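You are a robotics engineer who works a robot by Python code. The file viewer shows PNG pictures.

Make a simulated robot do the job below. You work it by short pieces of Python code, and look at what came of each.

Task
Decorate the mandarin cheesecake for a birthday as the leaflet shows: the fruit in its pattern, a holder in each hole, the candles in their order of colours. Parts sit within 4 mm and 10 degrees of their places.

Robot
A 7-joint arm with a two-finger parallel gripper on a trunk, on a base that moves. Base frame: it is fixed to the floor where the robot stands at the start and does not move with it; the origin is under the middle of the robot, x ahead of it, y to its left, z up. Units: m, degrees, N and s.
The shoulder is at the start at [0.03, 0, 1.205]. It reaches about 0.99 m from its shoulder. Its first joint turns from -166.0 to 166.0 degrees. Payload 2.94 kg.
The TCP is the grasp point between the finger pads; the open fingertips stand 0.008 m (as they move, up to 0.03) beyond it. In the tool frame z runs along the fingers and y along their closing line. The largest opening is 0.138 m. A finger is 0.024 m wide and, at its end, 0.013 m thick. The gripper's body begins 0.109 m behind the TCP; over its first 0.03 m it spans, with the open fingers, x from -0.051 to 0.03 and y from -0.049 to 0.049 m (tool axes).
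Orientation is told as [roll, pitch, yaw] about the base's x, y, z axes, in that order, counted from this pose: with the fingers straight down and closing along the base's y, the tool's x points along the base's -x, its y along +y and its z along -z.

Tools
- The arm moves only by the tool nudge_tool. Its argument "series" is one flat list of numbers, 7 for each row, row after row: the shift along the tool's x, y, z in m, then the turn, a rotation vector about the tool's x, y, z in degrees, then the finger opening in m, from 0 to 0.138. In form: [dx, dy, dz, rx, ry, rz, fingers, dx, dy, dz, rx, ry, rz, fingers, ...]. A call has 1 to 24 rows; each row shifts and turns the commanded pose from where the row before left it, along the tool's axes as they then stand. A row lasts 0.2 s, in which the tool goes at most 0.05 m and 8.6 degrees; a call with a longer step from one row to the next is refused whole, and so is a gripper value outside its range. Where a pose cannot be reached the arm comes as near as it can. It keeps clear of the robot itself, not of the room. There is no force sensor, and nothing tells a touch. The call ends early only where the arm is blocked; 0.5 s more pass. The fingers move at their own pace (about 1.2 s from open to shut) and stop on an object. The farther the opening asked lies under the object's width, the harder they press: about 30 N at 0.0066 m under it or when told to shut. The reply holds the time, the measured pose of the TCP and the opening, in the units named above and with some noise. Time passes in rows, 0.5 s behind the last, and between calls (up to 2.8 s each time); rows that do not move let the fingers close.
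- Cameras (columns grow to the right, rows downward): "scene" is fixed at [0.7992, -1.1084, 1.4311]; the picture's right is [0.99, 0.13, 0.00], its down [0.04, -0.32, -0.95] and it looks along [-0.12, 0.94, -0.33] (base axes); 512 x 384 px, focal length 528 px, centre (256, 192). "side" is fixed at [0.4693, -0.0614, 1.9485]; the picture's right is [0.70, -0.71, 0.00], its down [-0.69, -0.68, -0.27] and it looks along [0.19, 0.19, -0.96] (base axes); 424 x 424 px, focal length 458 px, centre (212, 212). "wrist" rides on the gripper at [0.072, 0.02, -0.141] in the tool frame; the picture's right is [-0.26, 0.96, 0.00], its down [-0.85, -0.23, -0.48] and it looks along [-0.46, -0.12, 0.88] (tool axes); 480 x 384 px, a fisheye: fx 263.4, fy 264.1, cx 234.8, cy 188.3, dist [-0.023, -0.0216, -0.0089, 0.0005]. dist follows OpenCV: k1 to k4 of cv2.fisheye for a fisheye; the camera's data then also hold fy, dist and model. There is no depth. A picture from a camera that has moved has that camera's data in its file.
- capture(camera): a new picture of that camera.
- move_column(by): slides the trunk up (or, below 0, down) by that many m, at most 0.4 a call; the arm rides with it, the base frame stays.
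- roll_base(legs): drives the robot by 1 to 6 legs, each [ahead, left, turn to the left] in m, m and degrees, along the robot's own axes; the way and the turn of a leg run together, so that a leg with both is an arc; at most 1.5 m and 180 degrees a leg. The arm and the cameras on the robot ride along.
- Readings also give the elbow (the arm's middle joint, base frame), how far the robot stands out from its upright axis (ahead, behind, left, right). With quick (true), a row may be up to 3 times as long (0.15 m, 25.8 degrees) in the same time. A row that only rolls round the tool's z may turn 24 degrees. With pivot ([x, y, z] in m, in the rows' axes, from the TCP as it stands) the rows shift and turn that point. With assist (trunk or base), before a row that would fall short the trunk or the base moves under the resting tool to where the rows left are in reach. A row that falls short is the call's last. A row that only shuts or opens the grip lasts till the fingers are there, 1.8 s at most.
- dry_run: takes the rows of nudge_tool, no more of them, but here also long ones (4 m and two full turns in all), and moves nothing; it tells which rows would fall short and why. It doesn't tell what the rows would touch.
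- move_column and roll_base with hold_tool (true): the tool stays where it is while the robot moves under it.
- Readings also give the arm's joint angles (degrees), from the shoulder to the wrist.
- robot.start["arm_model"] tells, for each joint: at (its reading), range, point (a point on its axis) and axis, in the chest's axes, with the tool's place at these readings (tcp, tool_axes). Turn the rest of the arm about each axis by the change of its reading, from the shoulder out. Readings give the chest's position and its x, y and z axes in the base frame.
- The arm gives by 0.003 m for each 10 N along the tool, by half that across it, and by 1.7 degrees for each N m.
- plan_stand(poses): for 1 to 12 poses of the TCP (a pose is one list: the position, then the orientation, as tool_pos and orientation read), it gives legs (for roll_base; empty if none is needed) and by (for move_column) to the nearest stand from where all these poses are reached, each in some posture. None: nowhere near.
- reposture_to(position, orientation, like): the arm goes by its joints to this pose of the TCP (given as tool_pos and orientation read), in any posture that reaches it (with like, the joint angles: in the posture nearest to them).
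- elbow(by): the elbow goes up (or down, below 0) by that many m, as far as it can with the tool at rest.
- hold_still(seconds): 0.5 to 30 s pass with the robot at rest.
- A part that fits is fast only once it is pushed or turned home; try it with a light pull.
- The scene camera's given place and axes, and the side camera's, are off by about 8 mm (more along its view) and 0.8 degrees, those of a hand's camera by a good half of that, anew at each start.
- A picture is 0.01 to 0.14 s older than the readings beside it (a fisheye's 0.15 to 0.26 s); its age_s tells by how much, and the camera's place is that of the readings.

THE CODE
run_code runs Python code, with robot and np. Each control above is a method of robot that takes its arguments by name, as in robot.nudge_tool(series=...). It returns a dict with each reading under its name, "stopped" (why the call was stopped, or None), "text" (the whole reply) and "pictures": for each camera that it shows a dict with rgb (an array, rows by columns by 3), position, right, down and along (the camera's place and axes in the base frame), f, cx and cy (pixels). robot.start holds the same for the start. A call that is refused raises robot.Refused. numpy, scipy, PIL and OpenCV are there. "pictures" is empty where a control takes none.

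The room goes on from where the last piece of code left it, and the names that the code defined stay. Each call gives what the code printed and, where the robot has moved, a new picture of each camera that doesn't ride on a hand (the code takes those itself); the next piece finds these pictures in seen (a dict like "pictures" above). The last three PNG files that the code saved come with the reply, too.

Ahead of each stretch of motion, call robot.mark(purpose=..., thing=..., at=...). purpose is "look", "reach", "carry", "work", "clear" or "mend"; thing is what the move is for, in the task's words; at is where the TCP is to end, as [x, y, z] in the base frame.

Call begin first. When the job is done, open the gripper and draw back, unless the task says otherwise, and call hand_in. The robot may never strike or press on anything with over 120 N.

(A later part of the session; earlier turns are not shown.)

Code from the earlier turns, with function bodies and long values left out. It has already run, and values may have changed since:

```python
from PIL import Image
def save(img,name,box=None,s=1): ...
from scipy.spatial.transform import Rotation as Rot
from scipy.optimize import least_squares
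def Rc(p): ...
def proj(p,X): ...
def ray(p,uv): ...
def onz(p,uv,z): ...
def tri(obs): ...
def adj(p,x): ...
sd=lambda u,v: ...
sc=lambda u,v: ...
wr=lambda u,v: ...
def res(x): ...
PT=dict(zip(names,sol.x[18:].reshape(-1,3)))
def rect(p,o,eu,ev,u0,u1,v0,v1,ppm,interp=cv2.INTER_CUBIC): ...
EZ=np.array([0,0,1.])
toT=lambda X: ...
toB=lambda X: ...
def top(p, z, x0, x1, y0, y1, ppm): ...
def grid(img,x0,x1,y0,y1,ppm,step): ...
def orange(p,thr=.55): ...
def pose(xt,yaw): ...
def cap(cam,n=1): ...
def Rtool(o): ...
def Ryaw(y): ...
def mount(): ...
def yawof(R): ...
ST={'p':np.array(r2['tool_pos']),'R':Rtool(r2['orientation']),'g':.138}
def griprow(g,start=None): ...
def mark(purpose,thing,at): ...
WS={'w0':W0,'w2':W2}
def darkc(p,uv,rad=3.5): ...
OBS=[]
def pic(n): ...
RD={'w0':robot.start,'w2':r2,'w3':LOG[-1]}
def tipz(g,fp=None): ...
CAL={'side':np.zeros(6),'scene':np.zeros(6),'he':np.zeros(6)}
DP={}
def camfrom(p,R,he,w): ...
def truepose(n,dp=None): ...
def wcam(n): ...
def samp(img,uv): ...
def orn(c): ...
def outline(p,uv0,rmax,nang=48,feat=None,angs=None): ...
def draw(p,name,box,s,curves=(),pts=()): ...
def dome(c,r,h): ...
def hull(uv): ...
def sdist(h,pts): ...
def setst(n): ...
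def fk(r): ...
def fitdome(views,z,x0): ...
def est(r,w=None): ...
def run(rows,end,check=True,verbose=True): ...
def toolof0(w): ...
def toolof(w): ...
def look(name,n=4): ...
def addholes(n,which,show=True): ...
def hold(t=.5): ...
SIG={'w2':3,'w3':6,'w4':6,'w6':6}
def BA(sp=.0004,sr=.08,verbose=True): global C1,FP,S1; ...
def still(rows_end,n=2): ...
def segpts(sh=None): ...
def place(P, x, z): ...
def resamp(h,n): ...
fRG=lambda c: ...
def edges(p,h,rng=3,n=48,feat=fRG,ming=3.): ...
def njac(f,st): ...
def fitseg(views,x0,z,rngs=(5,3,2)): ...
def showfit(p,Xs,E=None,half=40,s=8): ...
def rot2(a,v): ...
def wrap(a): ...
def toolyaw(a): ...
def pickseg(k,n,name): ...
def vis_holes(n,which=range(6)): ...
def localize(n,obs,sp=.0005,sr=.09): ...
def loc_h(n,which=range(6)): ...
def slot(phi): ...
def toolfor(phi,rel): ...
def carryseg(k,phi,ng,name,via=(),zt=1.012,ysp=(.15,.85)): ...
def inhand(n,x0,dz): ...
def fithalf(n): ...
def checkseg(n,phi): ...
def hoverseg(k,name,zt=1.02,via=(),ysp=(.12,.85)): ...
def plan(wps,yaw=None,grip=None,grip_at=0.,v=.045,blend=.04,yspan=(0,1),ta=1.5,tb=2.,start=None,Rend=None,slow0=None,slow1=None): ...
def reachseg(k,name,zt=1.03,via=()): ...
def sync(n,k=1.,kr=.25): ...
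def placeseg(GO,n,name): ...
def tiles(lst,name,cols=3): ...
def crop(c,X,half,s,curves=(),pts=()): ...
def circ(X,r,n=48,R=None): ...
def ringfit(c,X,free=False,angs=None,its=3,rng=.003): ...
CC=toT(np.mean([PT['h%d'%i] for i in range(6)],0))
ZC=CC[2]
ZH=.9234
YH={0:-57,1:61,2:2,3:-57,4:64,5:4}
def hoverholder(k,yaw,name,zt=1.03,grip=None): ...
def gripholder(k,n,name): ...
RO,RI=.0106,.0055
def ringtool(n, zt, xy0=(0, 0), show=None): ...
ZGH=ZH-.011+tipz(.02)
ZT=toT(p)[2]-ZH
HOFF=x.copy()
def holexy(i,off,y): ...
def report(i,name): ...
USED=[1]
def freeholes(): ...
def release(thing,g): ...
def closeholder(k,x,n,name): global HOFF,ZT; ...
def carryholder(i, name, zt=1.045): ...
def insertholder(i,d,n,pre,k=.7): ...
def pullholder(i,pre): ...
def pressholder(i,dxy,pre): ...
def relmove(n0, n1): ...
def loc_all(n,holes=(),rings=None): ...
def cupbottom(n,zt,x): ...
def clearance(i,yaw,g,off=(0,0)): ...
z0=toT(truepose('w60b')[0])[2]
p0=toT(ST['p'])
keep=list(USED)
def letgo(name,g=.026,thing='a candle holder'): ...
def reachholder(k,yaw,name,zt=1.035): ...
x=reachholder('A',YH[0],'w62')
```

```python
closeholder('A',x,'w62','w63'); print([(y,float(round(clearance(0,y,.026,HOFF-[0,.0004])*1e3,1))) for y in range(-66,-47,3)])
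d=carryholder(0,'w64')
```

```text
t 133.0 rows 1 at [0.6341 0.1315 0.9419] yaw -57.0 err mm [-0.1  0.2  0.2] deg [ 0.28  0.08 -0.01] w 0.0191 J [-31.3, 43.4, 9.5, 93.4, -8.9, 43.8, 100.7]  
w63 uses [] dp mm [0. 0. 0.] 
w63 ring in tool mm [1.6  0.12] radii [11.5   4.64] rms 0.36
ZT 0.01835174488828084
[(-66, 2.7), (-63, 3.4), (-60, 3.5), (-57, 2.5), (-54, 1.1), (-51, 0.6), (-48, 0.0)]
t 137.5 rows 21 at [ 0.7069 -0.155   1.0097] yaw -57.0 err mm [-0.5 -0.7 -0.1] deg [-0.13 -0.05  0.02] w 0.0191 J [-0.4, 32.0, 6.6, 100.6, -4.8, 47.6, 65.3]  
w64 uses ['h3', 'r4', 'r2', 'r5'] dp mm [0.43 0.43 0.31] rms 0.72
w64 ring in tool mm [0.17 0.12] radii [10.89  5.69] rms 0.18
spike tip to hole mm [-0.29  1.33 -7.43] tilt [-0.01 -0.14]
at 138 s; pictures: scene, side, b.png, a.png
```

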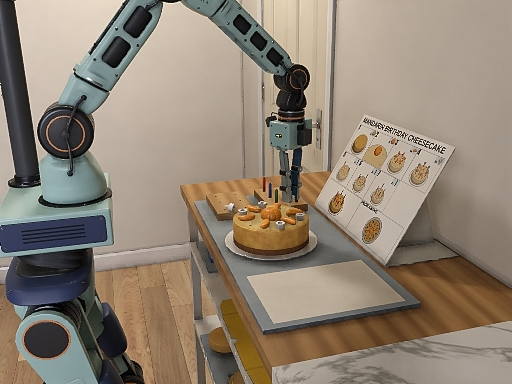

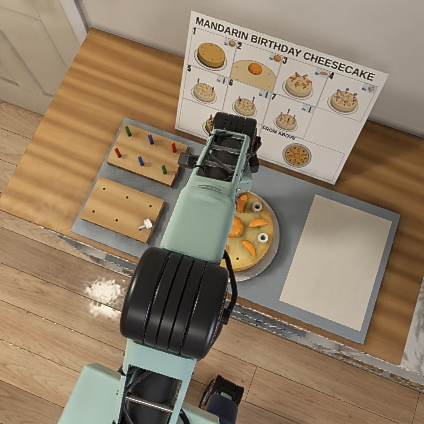

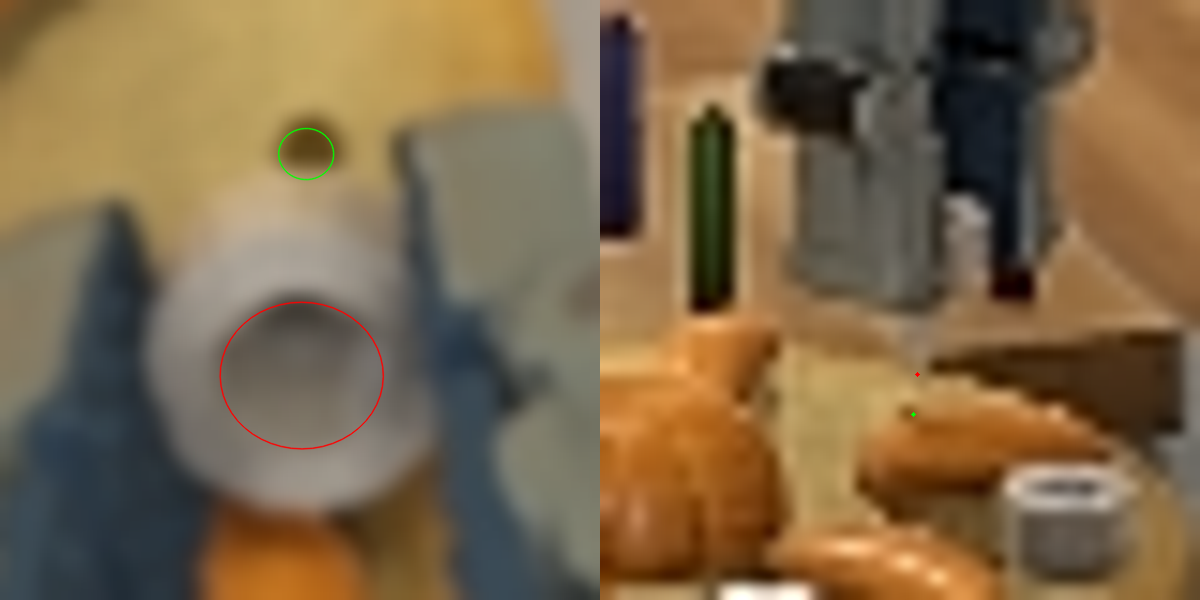

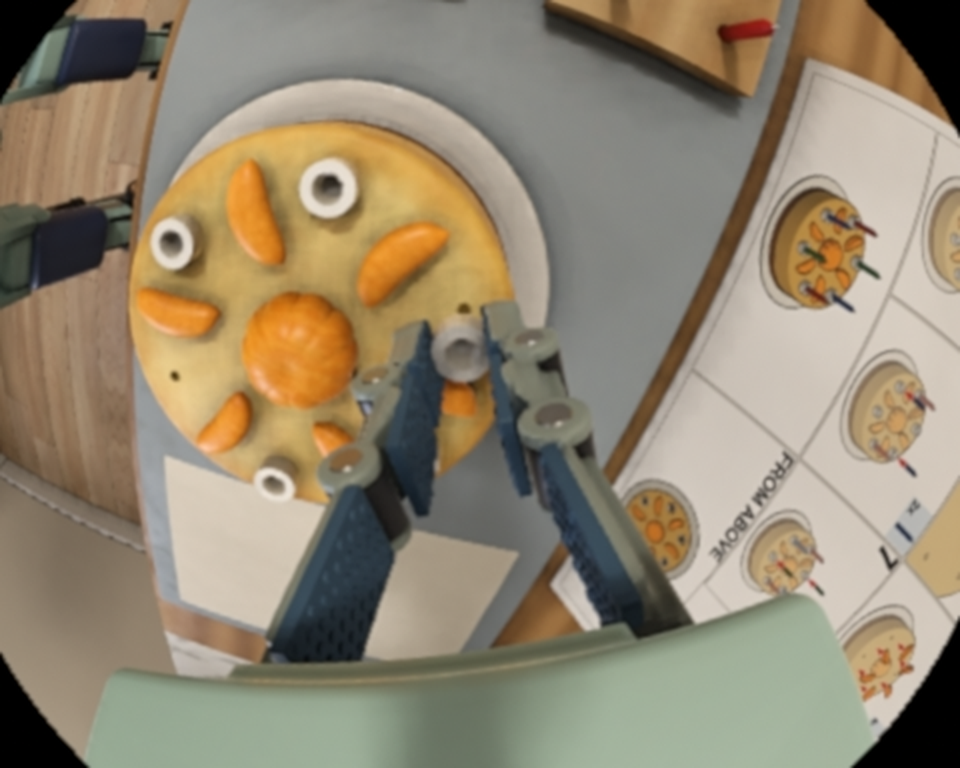

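```python
def BA2(names_,pts_,sp=.0004,sr=.09):
    # poses of the named pictures and the named points are free; the calibration stays
    obs=[o for o in OBS if o[0] in names_]; wn=sorted(set(o[0] for o in obs)); pts_=[k for k in pts_ if any(o[1]==k for o in obs)]
    by={n:[o for o in obs if o[0]==n] for n in wn}; base={n:toolof(WS[n]) for n in wn}
    def f(x):
        P=dict(PT); P.update(zip(pts_,x[6*len(wn):].reshape(-1,3))); r=[]
        for i,n in enumerate(wn):
            d=x[6*i:6*i+6]; c=camfrom(base[n][0]+d[:3],Rot.from_rotvec(d[3:]).as_matrix()@base[n][1],CAL['he'],WS[n])
            r+=[((proj(c,np.array([P[o[1]] for o in by[n]]))-np.array([o[2] for o in by[n]]))/np.array([o[3] for o in by[n]])[:,None]).ravel(),d[:3]/sp/SIG.get(n,1),d[3:]/np.radians(sr)]
        r+=[np.ravel([(P[k]-PT[k])/.002 for k in pts_])]
        return np.concatenate(r)
    s=least_squares(f,np.r_[np.ravel([DP.get(n,np.zeros(6)) for n in wn]),np.ravel([PT[k] for k in pts_])],x_scale=.001,loss='soft_l1',f_scale=1.5,ftol=1e-5)
    for i,n in enumerate(wn): DP[n]=s.x[6*i:6*i+6]
    for k,X in zip(pts_,s.x[6*len(wn):].reshape(-1,3)): PT[k]=X
    print('rms',np.sqrt(np.mean(s.fun**2)))
def addrings(n,ks):
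    c=wcam(n)
    for k in ks:
        uv=proj(c,PT[k])[0]
        if not(16<uv[0]<464 and 16<uv[1]<318): continue
        q=ringfit(c,PT[k],True)
        if q and q[3]<.4 and q[4]>=76 and abs(q[1]-RO)<.0007 and abs(q[2]-RI)<.0009:
            OBS[:]=[o for o in OBS if not(o[0]==n and o[1]==k)]; OBS.append([n,k,proj(c,q[0])[0],.3])
for n in ['w48','w49b','w50']: addrings(n,['r1'])
for n in ['w53','w54a','w54b','w55']: addrings(n,['r4'])
c=wcam('w64'); q=darkc(c,proj(c,PT['h0'])[0],4.2); print(q-proj(c,PT['h0'])[0])
RN=['w48','w49b','w50','w53','w54a','w54b','w55','w58','w59a','w59b','w60a','w60b','w61','w64']
BA2(RN,['r1','r2','r4','r5'])
for i in(1,2,4,5): print(i,(toT(PT['r%d'%i]-PT['h%d'%i])*1e3).round(2))
HOFF=np.array([.00017,.0003]); d=report(0,'w64')
```

```text
[ 0.4622 -0.9159]
rms 0.43129698023260615
1 [ 0.02 -0.48 13.11]
2 [-0.55 -0.26 13.1 ]
4 [ 0.33 -0.52 13.12]
5 [-0.36 -0.36 13.55]
w64 ring in tool mm [0.16 0.12] radii [10.89  5.69] rms 0.18
spike tip to hole mm [-0.02  1.75 -7.08] tilt [ 0.02 -0.14]
at 138 s; pictures: b.png, a.png
```

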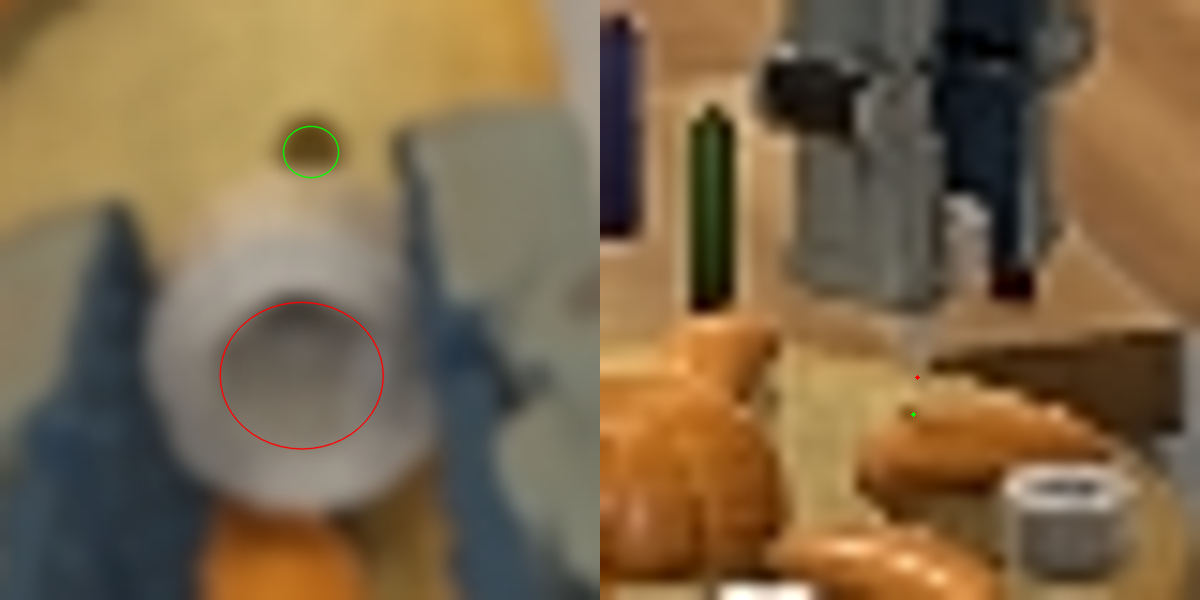

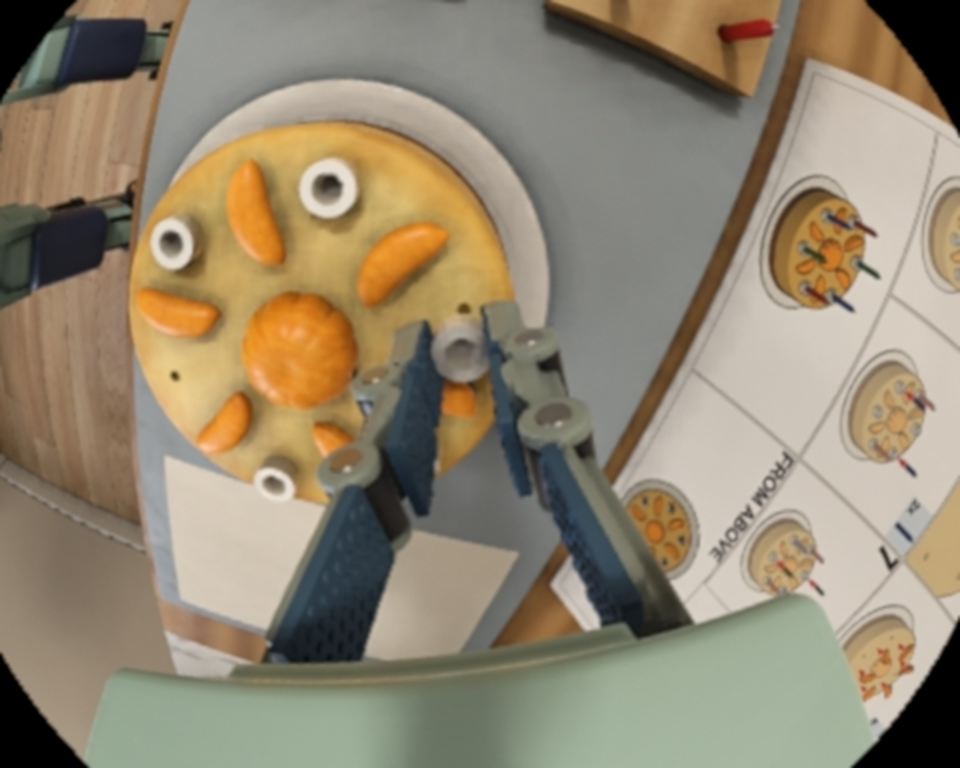

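```python
def pullholder(i,pre):
    others=[j for j in freeholes() if j!=i]; z0=toT(truepose(pre+'b')[0])[2]
    p0=toT(ST['p']); run(*still(plan([[p0[0],p0[1],z0+.0021]],v=.0045,ta=.6,tb=.6),2))
    look(pre+'c'); loc_all(pre+'c',others); d=report(i,pre+'c'); print('rose mm %.2f'%((toT(truepose(pre+'c')[0])[2]-z0)*1e3)); m=relmove(pre+'b',pre+'c')
    USED.append(i); return m[2]
def pressholder(i,dxy,pre):
    others=[j for j in freeholes() if j!=i]; p0=toT(ST['p']); ZS=ZC+.013+ZT
    mark('work','a candle holder',[p0[0],p0[1],ZS])
    run(*still(plan([[p0[0]+dxy[0],p0[1]+dxy[1],ZS-.0048]],yaw=YH[i],v=.0045,ta=1,tb=1),1))
    look(pre+'b'); loc_all(pre+'b',others); d=report(i,pre+'b'); z0=toT(truepose(pre+'b')[0])[2]; print('above seat mm %.2f'%((z0-ZS)*1e3))
    assert -.0015<z0-ZS<.001,'not seated'
    return pullholder(i,pre)
insertholder(0,np.array([-.0002,.00165,d[2]]),'w64','w65',k=.85)
```

```text
t 138.7 rows 5 at [ 0.7076 -0.1538  0.9989] yaw -56.9 err mm [ 1.2 -0.6  1.1] deg [-0.14 -0.06  0.05] w 0.0191 J [-0.7, 33.2, 6.5, 100.7, -5.0, 46.3, 65.6]  
w65a uses ['h3', 'r4', 'r2', 'r5'] dp mm [-0.2   0.1   0.16] rms 0.18
w65a ring in tool mm [0.2  0.05] radii [10.82  5.7 ] rms 0.14
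spike tip to hole mm [-0.61  0.44  3.59] tilt [ 0.03 -0.13]
t 139.9 rows 6 at [ 0.7069 -0.153   0.9858] yaw -56.9 err mm [0.3 0.  4.8] deg [-0.11 -0.14  0.07] w 0.0191 J [-1.0, 34.6, 6.2, 100.9, -5.1, 44.7, 65.7]  
w65b uses ['h3', 'r4', 'r2', 'r5'] dp mm [ 0.15  0.41 -0.08] rms 0.21
w65b ring in tool mm [0.25 0.1 ] radii [10.59  5.67] rms 0.18
spike tip to hole mm [ 0.01 -0.36 16.51] tilt [ 0.09 -0.13]
above seat mm 0.47
t 141.0 rows 5 at [ 0.7064 -0.153   0.986 ] yaw -57.0 err mm [-0.3  0.1 -2.5] deg [-0.12 -0.05  0.05] w 0.0191 J [-1.0, 34.3, 6.2, 101.2, -5.0, 44.7, 65.7]  
w65c uses ['h3', 'r4', 'r2', 'r5'] dp mm [ 0.7   0.47 -0.19] rms 0.29
w65c ring in tool mm [0.26 0.13] radii [10.58  5.65] rms 0.16
spike tip to hole mm [-0.18 -0.48 16.5 ] tilt [ 0.02 -0.15]
rose mm 0.01
w65b w65c 10 shift mm [-0.28  0.04  0.31] deg [-0.06 -0.41  0.08] max px 0.71
at 141 s; pictures: scene, side, b.png, a.png
```

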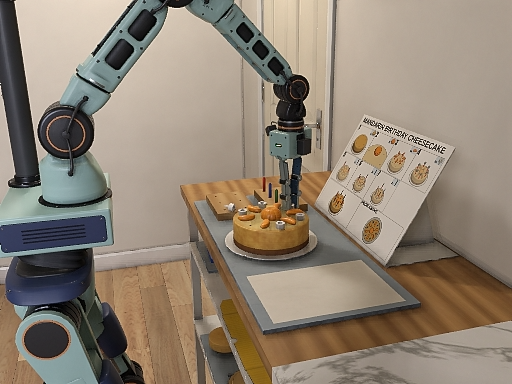

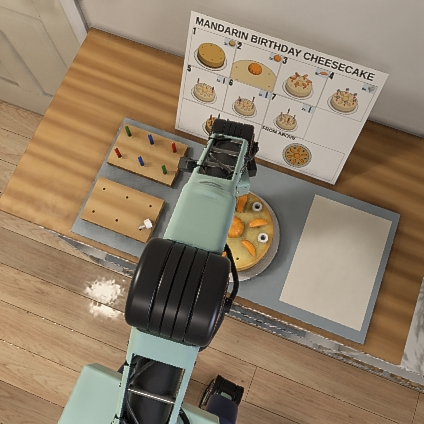

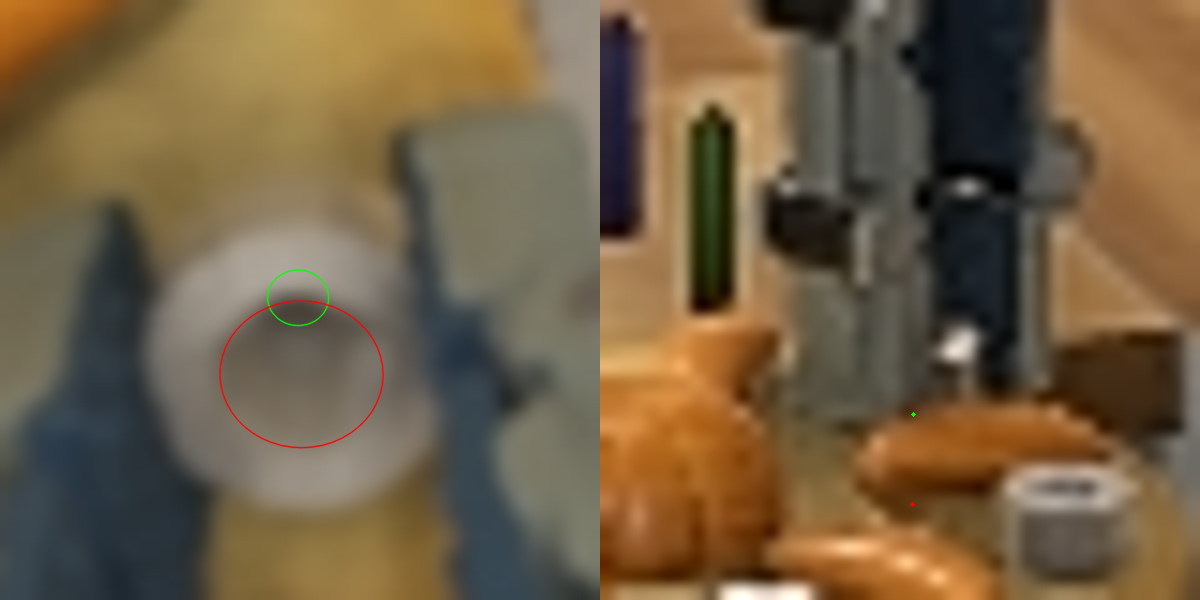

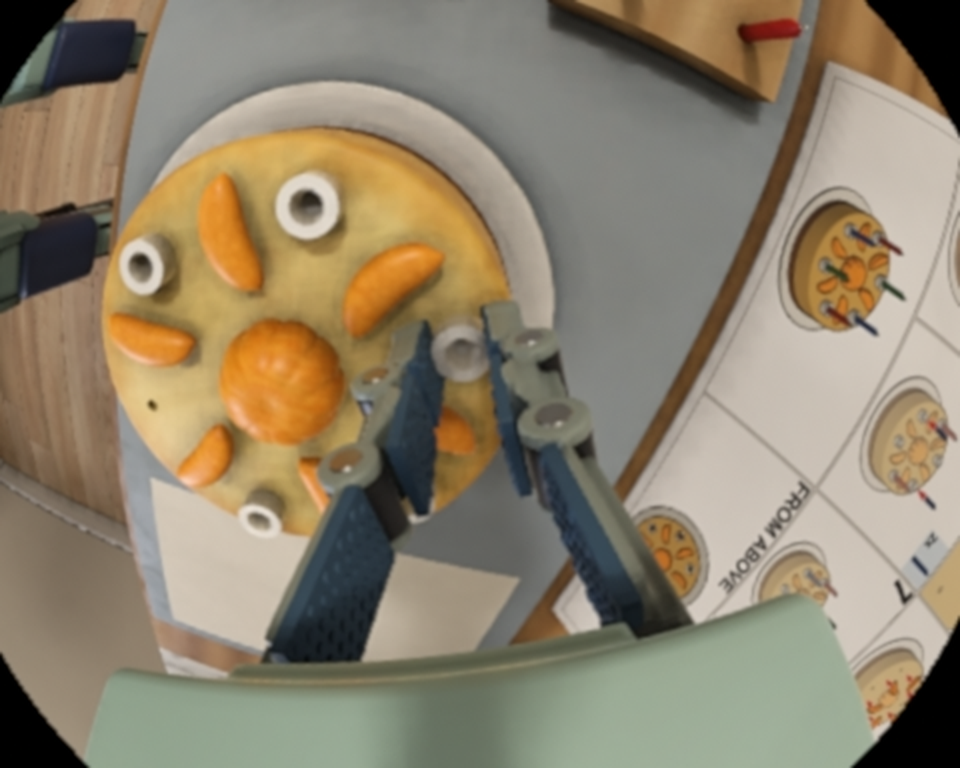

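```python
# rack holes
RH_={k:PT[k]-EZ*.0135 for k in 'ABCDEF'}
for k,ns in {'C':['w46','w51','w58','w59a','w60a','w61'],'E':['w51','w56','w58','w59a','w60a','w62'],'B':['w58','w59a','w60a','w61'],'F':['w51','w56','w62','w46'],'D':['w62','w58','w60a']}.items():
    ob=[]
    for n in ns:
        c=wcam(n); uv=proj(c,RH_[k])[0]; q=darkc(c,uv,263*.0022/np.linalg.norm(RH_[k]-c['position'])+2); ob.append((c,q))
    X=tri(ob); print(k,toT(X),[float(np.linalg.norm(proj(c,X)[0]-q).round(2)) for c,q in ob]); RH_[k]=X
ZR=np.mean([RH_[k][2] for k in 'CEB']); print(ZR)
def holderpts(X,a,r=.0104,h=.0134,L=.016):
    # X: centre of the cup's bottom face; a: unit axis from the mouth to the spike
    u=np.cross(a,[.3,.5,.81]); u/=np.linalg.norm(u); v=np.cross(a,u); t=np.linspace(0,2*np.pi,36,endpoint=False)[:,None]; ring=np.cos(t)*u+np.sin(t)*v
    cup=np.r_[X-a*h+r*ring,X-a*.0015+r*ring,X+(r-.0015)*ring]; sp=np.r_[X+.0024*ring,X+a*L*.6+.0024*ring,X+a*L+.0009*ring]
    return cup,sp
fB=lambda c:c[...,2]*1.0-.35*c[...,0]
def fitlying(views,x0):
    x=np.array(x0,float)
    def geo(x): return holderpts(toB([x[0],x[1],x[2]]),toB([np.cos(np.radians(x[3]))*np.cos(np.radians(x[4])),np.sin(np.radians(x[3]))*np.cos(np.radians(x[4])),np.sin(np.radians(x[4]))]))
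    for rng in(4,2,1.5):
        cup,sp=geo(x); E=[]
        for c in views:
            hc,hs=hull(proj(c,cup)),hull(proj(c,sp)); ec=edges(c,hc,rng,48,fB,6); es=edges(c,hs,rng,30,fB,6)
            E.append((ec[sdist(hs,ec)<-2.5],es[sdist(hc,es)<-2]))
        def f(x):
            cup,sp=geo(x); return np.concatenate([np.r_[sdist(hull(proj(c,cup)),e[0]),sdist(hull(proj(c,sp)),e[1])] for c,e in zip(views,E)])
        s=least_squares(f,x,jac=njac(f,[1e-4]*3+[.3,.3]),x_scale=[.001]*3+[3,3],loss='soft_l1',f_scale=.3); x=s.x
    return x,geo(x),np.sqrt(np.mean(s.fun**2))
vs=[wcam(n) for n in('w36','w46','w51','w58','w60a','w61')]
LY,(cup,sp),e=fitlying(vs,[.5865,.002,.92,137,0]); print(LY,e)
tiles([crop(c,toB(LY[:3]),30,8,[(hull(proj(c,cup)),(255,0,0)),(hull(proj(c,sp)),(0,255,0))]) for c in vs],'a.png',3)
```

```text
C [0.635  0.0118 0.909 ] [0.43, 0.3, 0.17, 0.08, 0.23, 0.07]
E [0.5746 0.0715 0.9097] [1.03, 0.37, 0.2, 0.08, 0.17, 0.24]
B [0.634  0.0704 0.9111] [0.03, 0.03, 0.14, 0.14]
F [0.5749 0.0117 0.9098] [0.79, 0.14, 0.26, 0.44]
D [0.5742 0.1313 0.9097] [0.12, 0.14, 0.09]
0.90992183226727
[  0.5859   0.0021   0.9203 142.459    8.5072] 0.5021539589659839
at 141 s; pictures: a.png
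```

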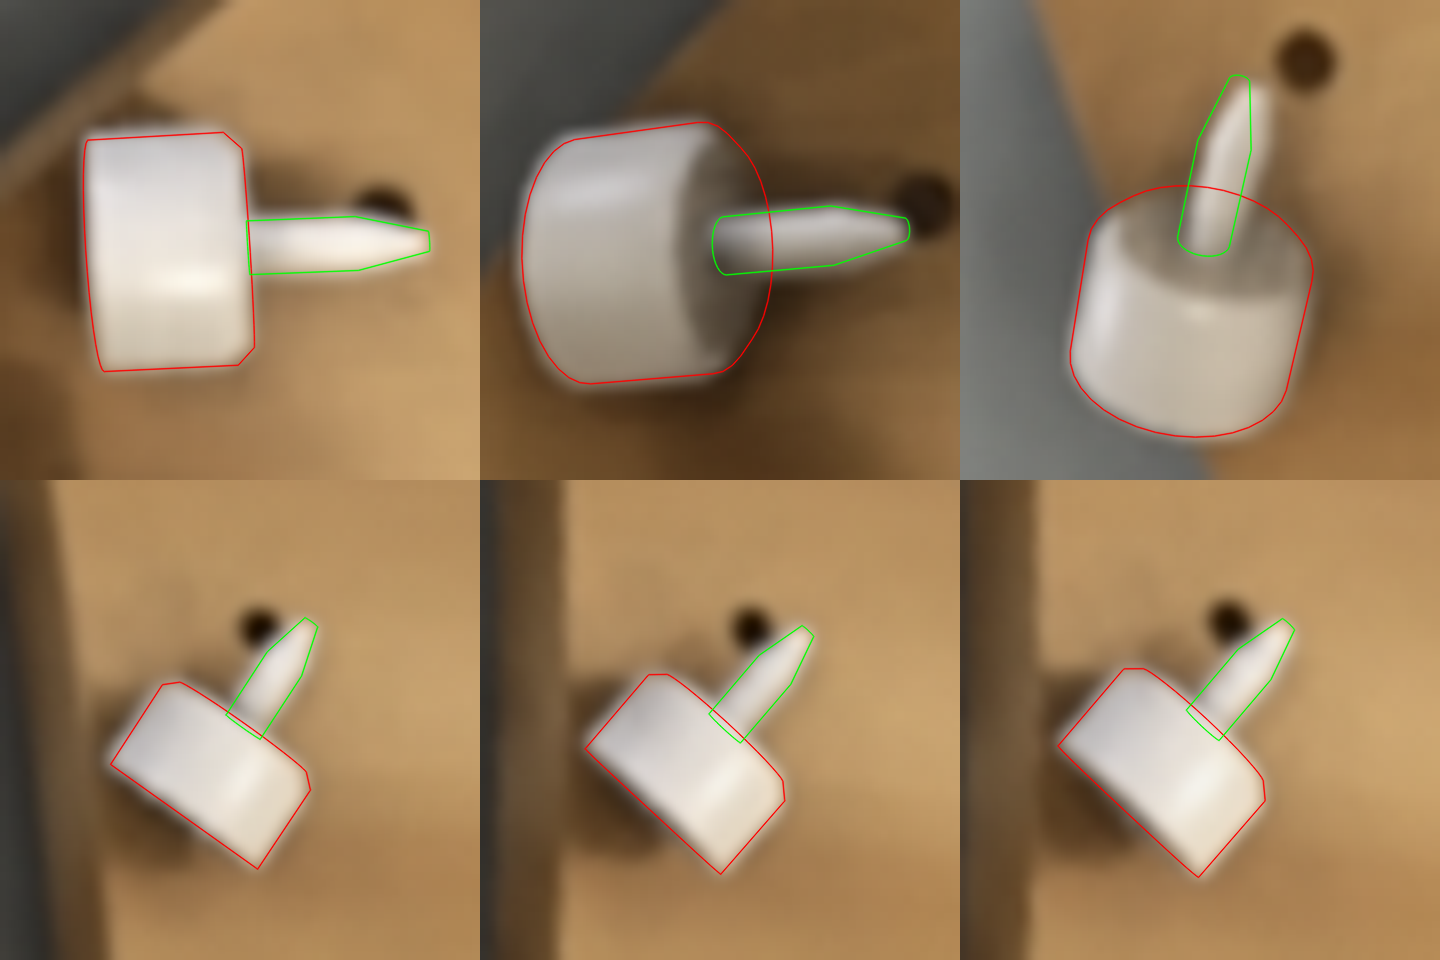

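```python
ZR=.9097
vs=[wcam(n) for n in('w36','w37','w47','w52','w57','w58','w60a','w61','w42','w49b')]
LY,(cup,sp),e=fitlying(vs,LY); print(LY,e)
Cn=adj(cap('scene',6),CAL['scene'])
tiles([crop(c,toB(LY[:3]),24,10,[(hull(proj(c,cup)),(255,0,0)),(hull(proj(c,sp)),(0,255,0))]) for c in [vs[1],vs[2],vs[3],vs[4],vs[8]]]+[crop(Cn,toB(LY[:3]),12,20,[(hull(proj(Cn,cup)),(255,0,0)),(hull(proj(Cn,sp)),(0,255,0))])],'a.png',3)
```

```text
[  0.5857   0.0017   0.9213 141.5048   7.3721] 0.40164690958851607
at 141 s; pictures: a.png
```

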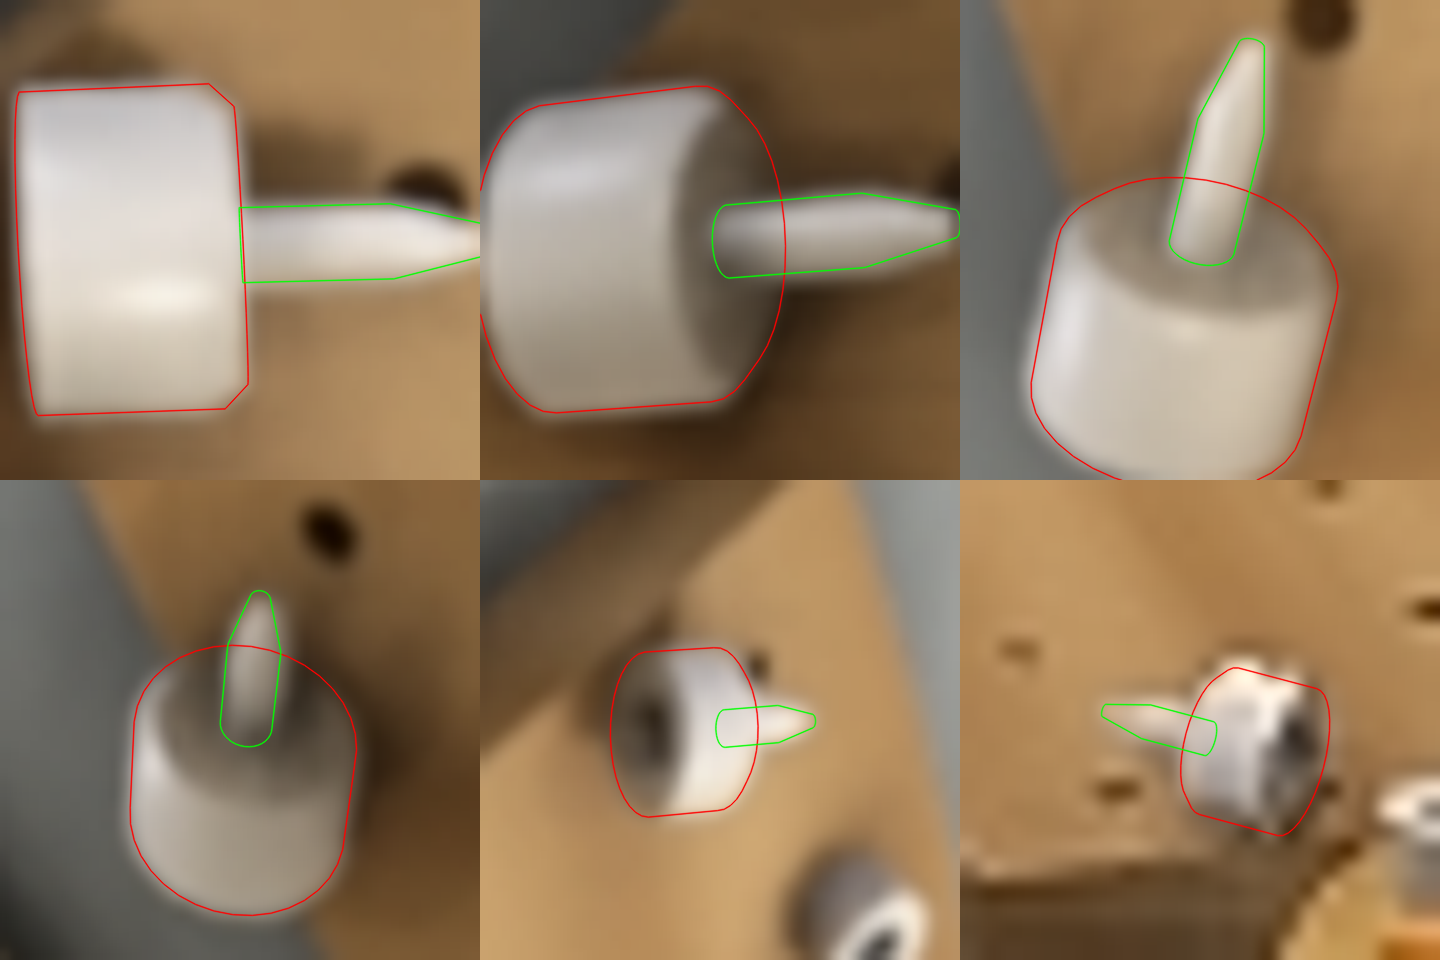

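```python
def grip_pts(g):
    P=[]
    for s_ in(-1,1):
        for z in np.arange(-.109,.0301,.005):
            z=min(z,tipz(g)); hw=.012 if z>.004 else .016; th=.013 if z>.004 else .024
            for x in(-hw,0,hw):
                for y in(g/2,g/2+th): P.append([x,s_*y,z])
    for z in np.arange(-.2,-.108,.0101):
        for x in np.linspace(-.032,.032,5):
            for y in np.linspace(-.049,.049,7): P.append([x,y,z])
        for y in np.linspace(-.03,.03,4): P.append([-.052,y,z])
    for d_ in np.array(np.meshgrid([-1,0,1],[-1,0,1],[-1,0,1])).reshape(3,-1).T: P.append(np.array([.078,.021,-.152])+d_*.024)
    for z in np.arange(-.33,-.2,.02):
        for a in np.arange(0,6.28,.5): P.append([.06*np.cos(a),.06*np.sin(a),z])
    return np.array(P)
CAND=[(x,y) for x in(.726,.786) for y in(.011,.071,.131)]
def obst(X):
    X=toT(X); r=np.hypot(X[:,0]-CC[0],X[:,1]-CC[1]); out={}
    cyl=lambda r,R,z:np.hypot(np.maximum(r-R,0),np.maximum(X[:,2]-z,0))
    out['cake']=np.minimum(np.minimum(cyl(r,.095,ZC),cyl(r,.082,ZC+.0145)),cyl(r,.026,ZC+.028)).min()
    out['cand']=min(cyl(np.hypot(X[:,0]-x,X[:,1]-y),.005,.963).min() for x,y in CAND)
    out['rack']=np.linalg.norm(np.maximum(np.abs(X-[.604,.071,.8985])-[.054,.084,.0112],0),axis=1).min()
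    out['leaf']=((.851-X[:,0])*.863+(X[:,2]-.883)*.505).min()
    return out
def checkpath(rows,start=None):
    st=start or ST; p=st['p'].copy(); R=st['R'].copy(); res=[]
    for r in rows:
        p=p+R@np.array(r[:3]); R=R@Rot.from_rotvec(np.radians(r[3:6])).as_matrix(); res.append(obst(p+grip_pts(r[6])@R.T))
    for k in res[0]: print(k,[int(o[k]*1e3) for o in res])
AL=46.; YL=LY[3]-180
def Rtilt(yaw,al): return Rot.from_rotvec(Ryaw(yaw)[:,1]*np.radians(al)).as_matrix()@Ryaw(yaw)
Rg=Rtilt(YL,AL); hdir=np.array([np.cos(np.radians(LY[3])),np.sin(np.radians(LY[3])),0])
Tt=np.r_[LY[:2],ZR+.0018+.012*np.sin(np.radians(AL))]-.003*hdir
PG=Tt-toT(Rg[:,2])*tipz(.0195); print(Tt,PG,toT(Rg[:,2]),toT(Rg[:,0]))
st=dict(ST); st['g']=.026; p0=toT(ST['p'])
rows,e=plan([[p0[0],p0[1],1.04],[PG[0],PG[1],1.03],PG+[0,0,.022]],yaw=YL,Rend=Ryaw(YL)[:,1]*np.radians(AL),v=.04,blend=[(.02,.03),(.04,.04)],yspan=(.03,-.01),ta=1,tb=2,slow0=(.008,.012),slow1=(.008,.007),grip=.032,grip_at=.2,start=st)
r2_,e2=plan([PG],v=.007,start=e)
YP=YL; ALP=AL-90-LY[4]; Rp=Rtilt(YP,ALP); print(toT(Rp@Rg.T@toB(hdir*np.cos(np.radians(LY[4]))+EZ*np.sin(np.radians(LY[4])))))
tipT=Rg.T@toB(LY[:3]+.016*(hdir*np.cos(np.radians(LY[4]))+EZ*np.sin(np.radians(LY[4])))-PG); print('spike tip in tool',tipT)
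PP=toT(RH_['F']-Rp@tipT)+[0,0,.008]; print(PP)
r3_,e3=plan([PG+[0,0,.05],PP+[0,0,.035],PP],yaw=YP,Rend=Ryaw(YP)[:,1]*np.radians(ALP),grip=.012,v=.02,blend=.025,yspan=(.012,-.012),start=e2)
r4_,e4=plan([PP-[0,0,.017]],v=.006,start=e3)
print(len(rows),len(r2_),len(r3_)); checkpath(rows+r2_+r3_+r4_,st)
def merge(rows,start,k=3):
    # a few long rows for a dry run
    p=start['p'].copy(); R=start['R'].copy(); out=[]; p1,R1=p.copy(),R.copy()
    for i,r in enumerate(rows):
        p=p+R@np.array(r[:3]); R=R@Rot.from_rotvec(np.radians(r[3:6])).as_matrix()
        if i%k==k-1 or i==len(rows)-1: out.append(list(R1.T@(p-p1))+list(np.degrees(Rot.from_matrix(R1.T@R).as_rotvec()))+[r[6]]); p1,R1=p.copy(),R.copy()
    return out
print(robot.dry_run(series=[float(x) for r in merge(rows+r2_+r3_+r4_,st,2) for x in r])['text'])
```

```text
[ 0.588  -0.0002  0.9201] [ 0.6046 -0.0134  0.9406] [-0.563   0.4478 -0.6947] [-0.5437  0.4324  0.7193]
[ 0.  0. -1.]
spike tip in tool [ 0.0155 -0.      0.0408]
[0.5575 0.0255 0.9553]
12 5 15
cake [0, 14, 32, 39, 39, 51, 70, 61, 49, 39, 33, 32, 29, 23, 17, 12, 10, 17, 38, 51, 57, 63, 71, 79, 85, 90, 95, 100, 102, 103, 102, 102, 102, 102, 102, 102, 102]
cand [129, 133, 134, 111, 96, 89, 88, 80, 70, 65, 63, 62, 61, 59, 56, 55, 54, 58, 71, 79, 85, 90, 96, 103, 111, 118, 123, 127, 129, 130, 130, 130, 130, 130, 130, 130, 130]
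rack [144, 151, 156, 130, 110, 95, 85, 58, 41, 33, 27, 26, 23, 17, 10, 5, 4, 10, 20, 28, 36, 44, 50, 54, 53, 52, 50, 47, 41, 34, 24, 20, 18, 13, 8, 4, 3]
leaf [143, 150, 169, 190, 205, 219, 220, 188, 162, 152, 149, 148, 147, 144, 141, 138, 137, 141, 171, 201, 220, 237, 243, 248, 253, 257, 262, 265, 266, 264, 259, 257, 256, 254, 251, 249, 248]
every row is in reach
at 141 s; pictures: scene, side
```

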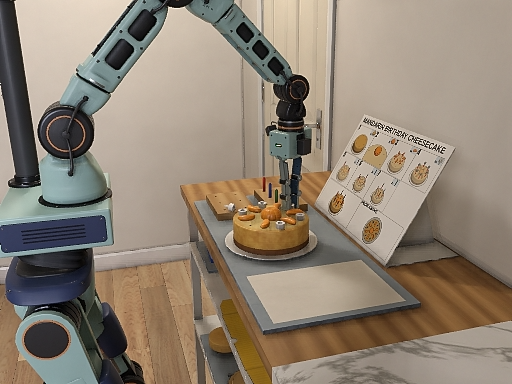

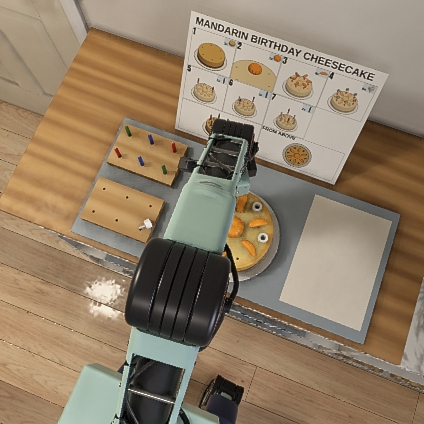

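```python
letgo('w66'); relmove('w65c','w66'); p0=toT(ST['p'])
mark('mend','the fallen candle holder',PG)
run(*still(plan([[p0[0],p0[1],1.04],[PG[0],PG[1],1.03],PG+[0,0,.016]],yaw=YL,Rend=Ryaw(YL)[:,1]*np.radians(AL),v=.04,blend=[(.02,.03),(.04,.04)],yspan=(.03,-.014),ta=1,tb=2,slow0=(.008,.012),slow1=(.008,.006),grip=.032,grip_at=.2),2))
w=look('w67',6); save(w['rgb'],'a.png',None,2)
def rackholes(n,ks='ABCDEF'):
    c=wcam(n); obs=[]
    for k in ks:
        X=PT['k'+k]; uv=proj(c,X)[0]; rad=263*.0022/np.linalg.norm(X-c['position'])+2
        if not(12<uv[0]<468 and 12<uv[1]<318): continue
        q=darkc(c,uv,rad)
        if q is None or np.linalg.norm(q-uv)>4: continue
        a=np.linspace(0,2*np.pi,16,endpoint=False); ring=samp(c['rgb'],q+(rad+1.5)*np.c_[np.cos(a),np.sin(a)]); cen=samp(c['rgb'],q[None])[0]
        if (ring[:,2]/ring[:,0]).max()<.66 and cen[1]<.75*ring[:,1].mean() and ring[:,1].std()<.12*ring[:,1].mean(): obs.append(('k'+k,q,.35))
    return obs
for k,xy in {'A':(.6343,.1316),'B':(.6345,.0716),'C':(.6348,.0117),'D':(.5743,.1314),'E':(.5746,.0715),'F':(.5749,.0117)}.items(): PT['k'+k]=toB([xy[0],xy[1],ZR])
localize('w67',rackholes('w67')); c=wcam('w67'); p,R=truepose('w67'); print('to go',((PG-toT(p))*1e3).round(1),np.degrees(Rot.from_matrix(R.T@Rg).as_rotvec()).round(2))
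Cn=adj(cap('scene',4),CAL['scene'])
tiles([crop(q,toB(LY[:3]),h_,s_,[(hull(proj(q,cup)),(255,0,0)),(hull(proj(q,sp)),(0,255,0))]) for q,h_,s_ in[(c,50,6),(Cn,50,6)]],'b.png',2)
```

```text
t 141.6 rows 1 at [ 0.7063 -0.153   0.986 ] yaw -57.0 err mm [-0.3  0.1 -2.4] deg [-0.12 -0.05  0.05] w 0.0264 J [-1.0, 34.3, 6.2, 101.2, -5.0, 44.7, 65.7]  
w66 uses ['h3', 'r4', 'r2', 'r5'] dp mm [ 0.6   0.43 -0.12] rms 0.28
w65c w66 10 shift mm [-0.15  0.06  0.44] deg [-0.03 -0.12  0.02] max px 0.54
t 144.7 rows 15 at [ 0.6047 -0.0148  0.9563] yaw -38.3 err mm [ 0.1 -1.4 -0.3] deg [ 0.05 -0.2   0.02] w 0.0323 J [8.6, 55.1, 22.8, 88.5, 14.6, 72.2, 39.3]  
w67 uses ['kA', 'kB', 'kD', 'kE'] dp mm [ 0.95 -0.09 -0.26] rms 0.28
to go [ -1.1   1.2 -16.1] [0.08 0.15 0.1 ]
at 145 s; pictures: scene, side, a.png, b.png
```

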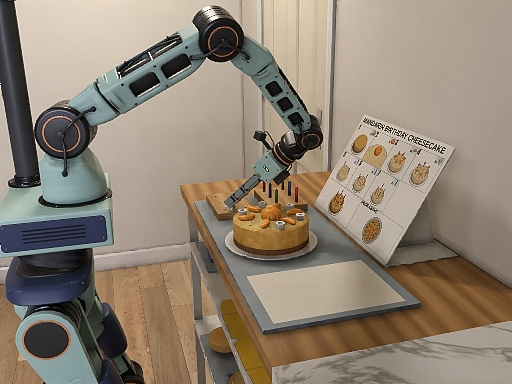

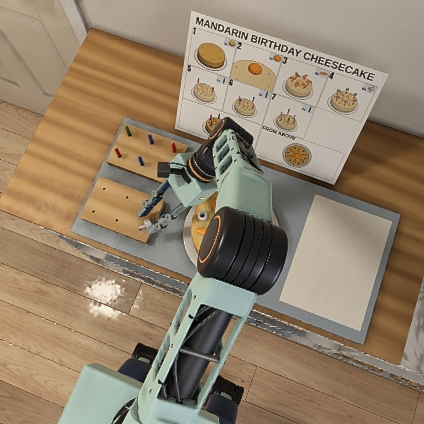

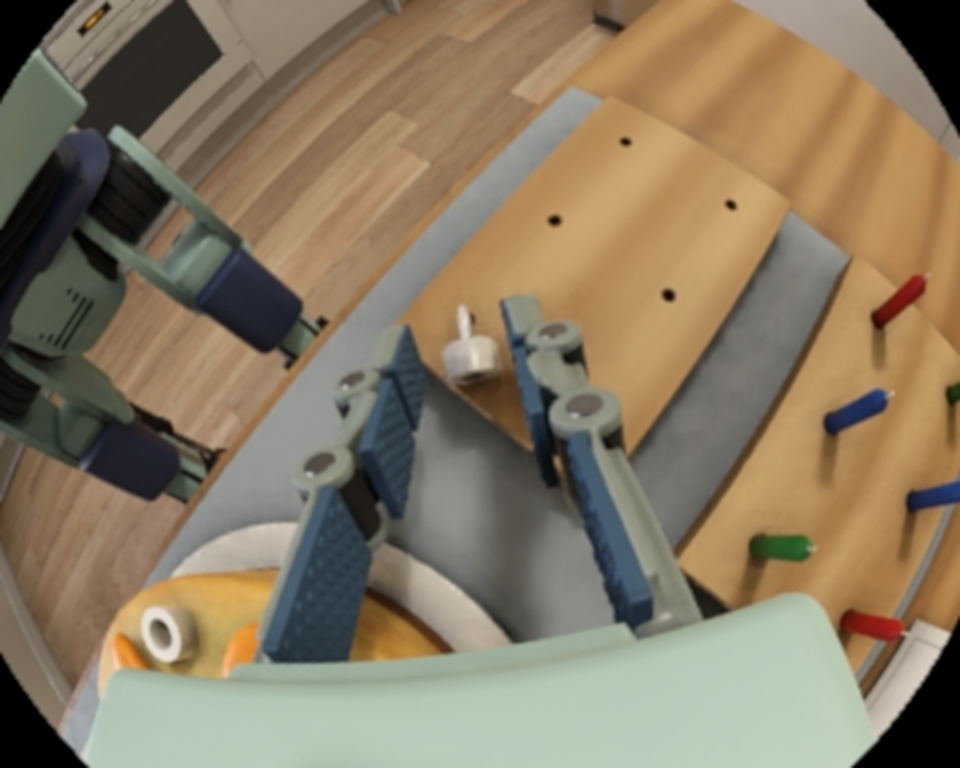

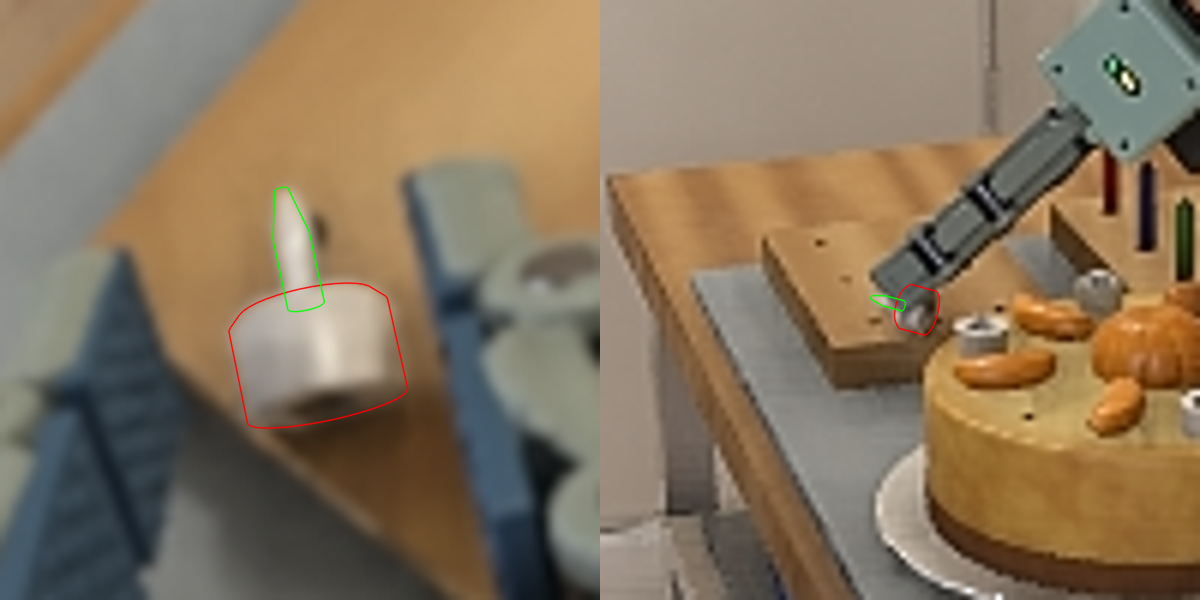

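```python
sync('w67',.7,.3)
run(*still(plan([PG+[0,0,.008],PG+[0,0,.0004]],v=.006,blend=.005,ta=1,tb=2),1))
w=look('w68'); localize('w68',rackholes('w68')); p,R=truepose('w68'); print('to go',((PG-toT(p))*1e3).round(1),(R.T@toB(LY[:3]-toT(p))*1e3).round(1))
c=wcam('w68'); im0=crop(c,toB(LY[:3]),40,7,[(hull(proj(c,cup)),(255,0,0)),(hull(proj(c,sp)),(0,255,0))])
assert abs((R.T@toB(LY[:3]-toT(p)))[1])<.002 and abs(PG[2]-toT(p)[2])<.0016
run(*griprow(.012)); w=look('w69',6); localize('w69',rackholes('w69')); c=wcam('w69')
Cn=adj(cap('scene',4),CAL['scene'])
tiles([im0]+[crop(q,toB(LY[:3]),h_,s_,[(hull(proj(q,cup)),(255,0,0)),(hull(proj(q,sp)),(0,255,0))]) for q,h_,s_ in[(c,40,7),(Cn,20,14)]],'b.png',3)
```

```text
t 146.0 rows 6 at [ 0.6041 -0.0118  0.9416] yaw -38.1 err mm [-0.5  1.5  0.6] deg [ 0.1  -0.16  0.16] w 0.0323 J [8.1, 56.9, 22.5, 88.1, 14.4, 70.9, 38.7]  
w68 uses ['kA', 'kB', 'kD', 'kE'] dp mm [ 0.82 -0.17 -0.39] rms 0.33
to go [-0.4 -1.2 -0.6] [ 2.3 -1.2 30.9]
t 146.8 rows 1 at [ 0.6045 -0.0125  0.9414] yaw -38.1 err mm [-0.1  0.9  0.4] deg [ 0.3  -0.2  -0.03] w 0.022 J [8.3, 56.9, 22.5, 88.1, 14.5, 70.8, 38.6]  
w69 uses ['kA', 'kB', 'kD', 'kE'] dp mm [ 1.41 -0.43 -0.64] rms 0.39
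at 147 s; pictures: scene, side, b.png
```

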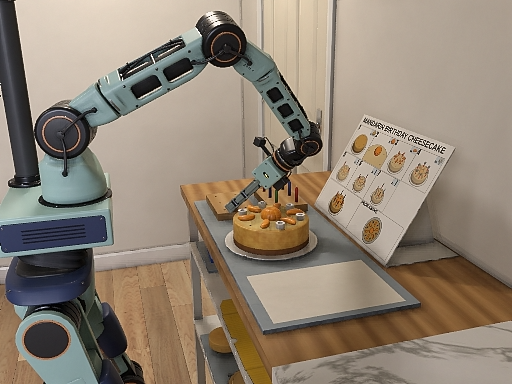

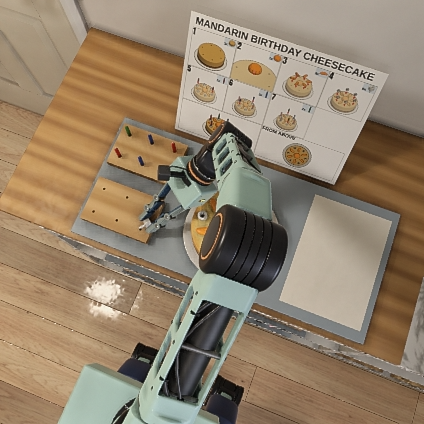

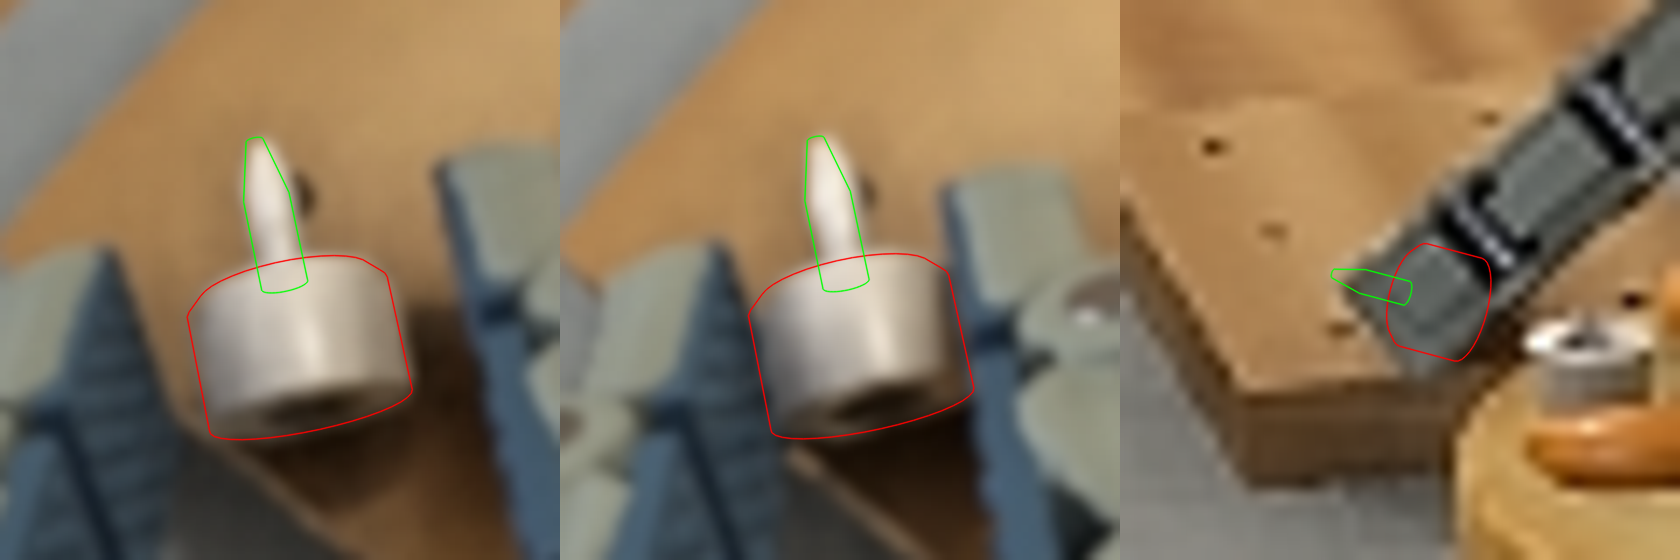

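```python
sync('w69',.5,.3); p0=toT(ST['p'])
run(*still(plan([p0+[0,0,.012]],v=.005,ta=1,tb=1),1))
w=look('w70',6); localize('w70',rackholes('w70')); c=wcam('w70'); p,R=truepose('w70'); p9,R9=truepose('w69')
mv=lambda X:(X-p9)@R9@R.T+p
Cn=adj(cap('scene',4),CAL['scene'])
tiles([crop(q,mv(toB(LY[:3])),h_,s_,[(hull(proj(q,mv(cup))),(255,0,0)),(hull(proj(q,mv(sp))),(0,255,0))]) for q,h_,s_ in[(c,40,7),(Cn,20,14)]],'b.png',2)
```

```text
t 147.9 rows 5 at [ 0.6049 -0.0128  0.9517] yaw -38.2 err mm [-0.   0.3 -1.2] deg [ 0.11 -0.15  0.05] w 0.022 J [8.4, 55.6, 22.7, 88.5, 14.7, 71.6, 39.0]  
w70 uses ['kA', 'kB', 'kD', 'kE'] dp mm [ 0.79 -0.71 -0.8 ] rms 0.32
at 148 s; pictures: scene, side, b.png
```

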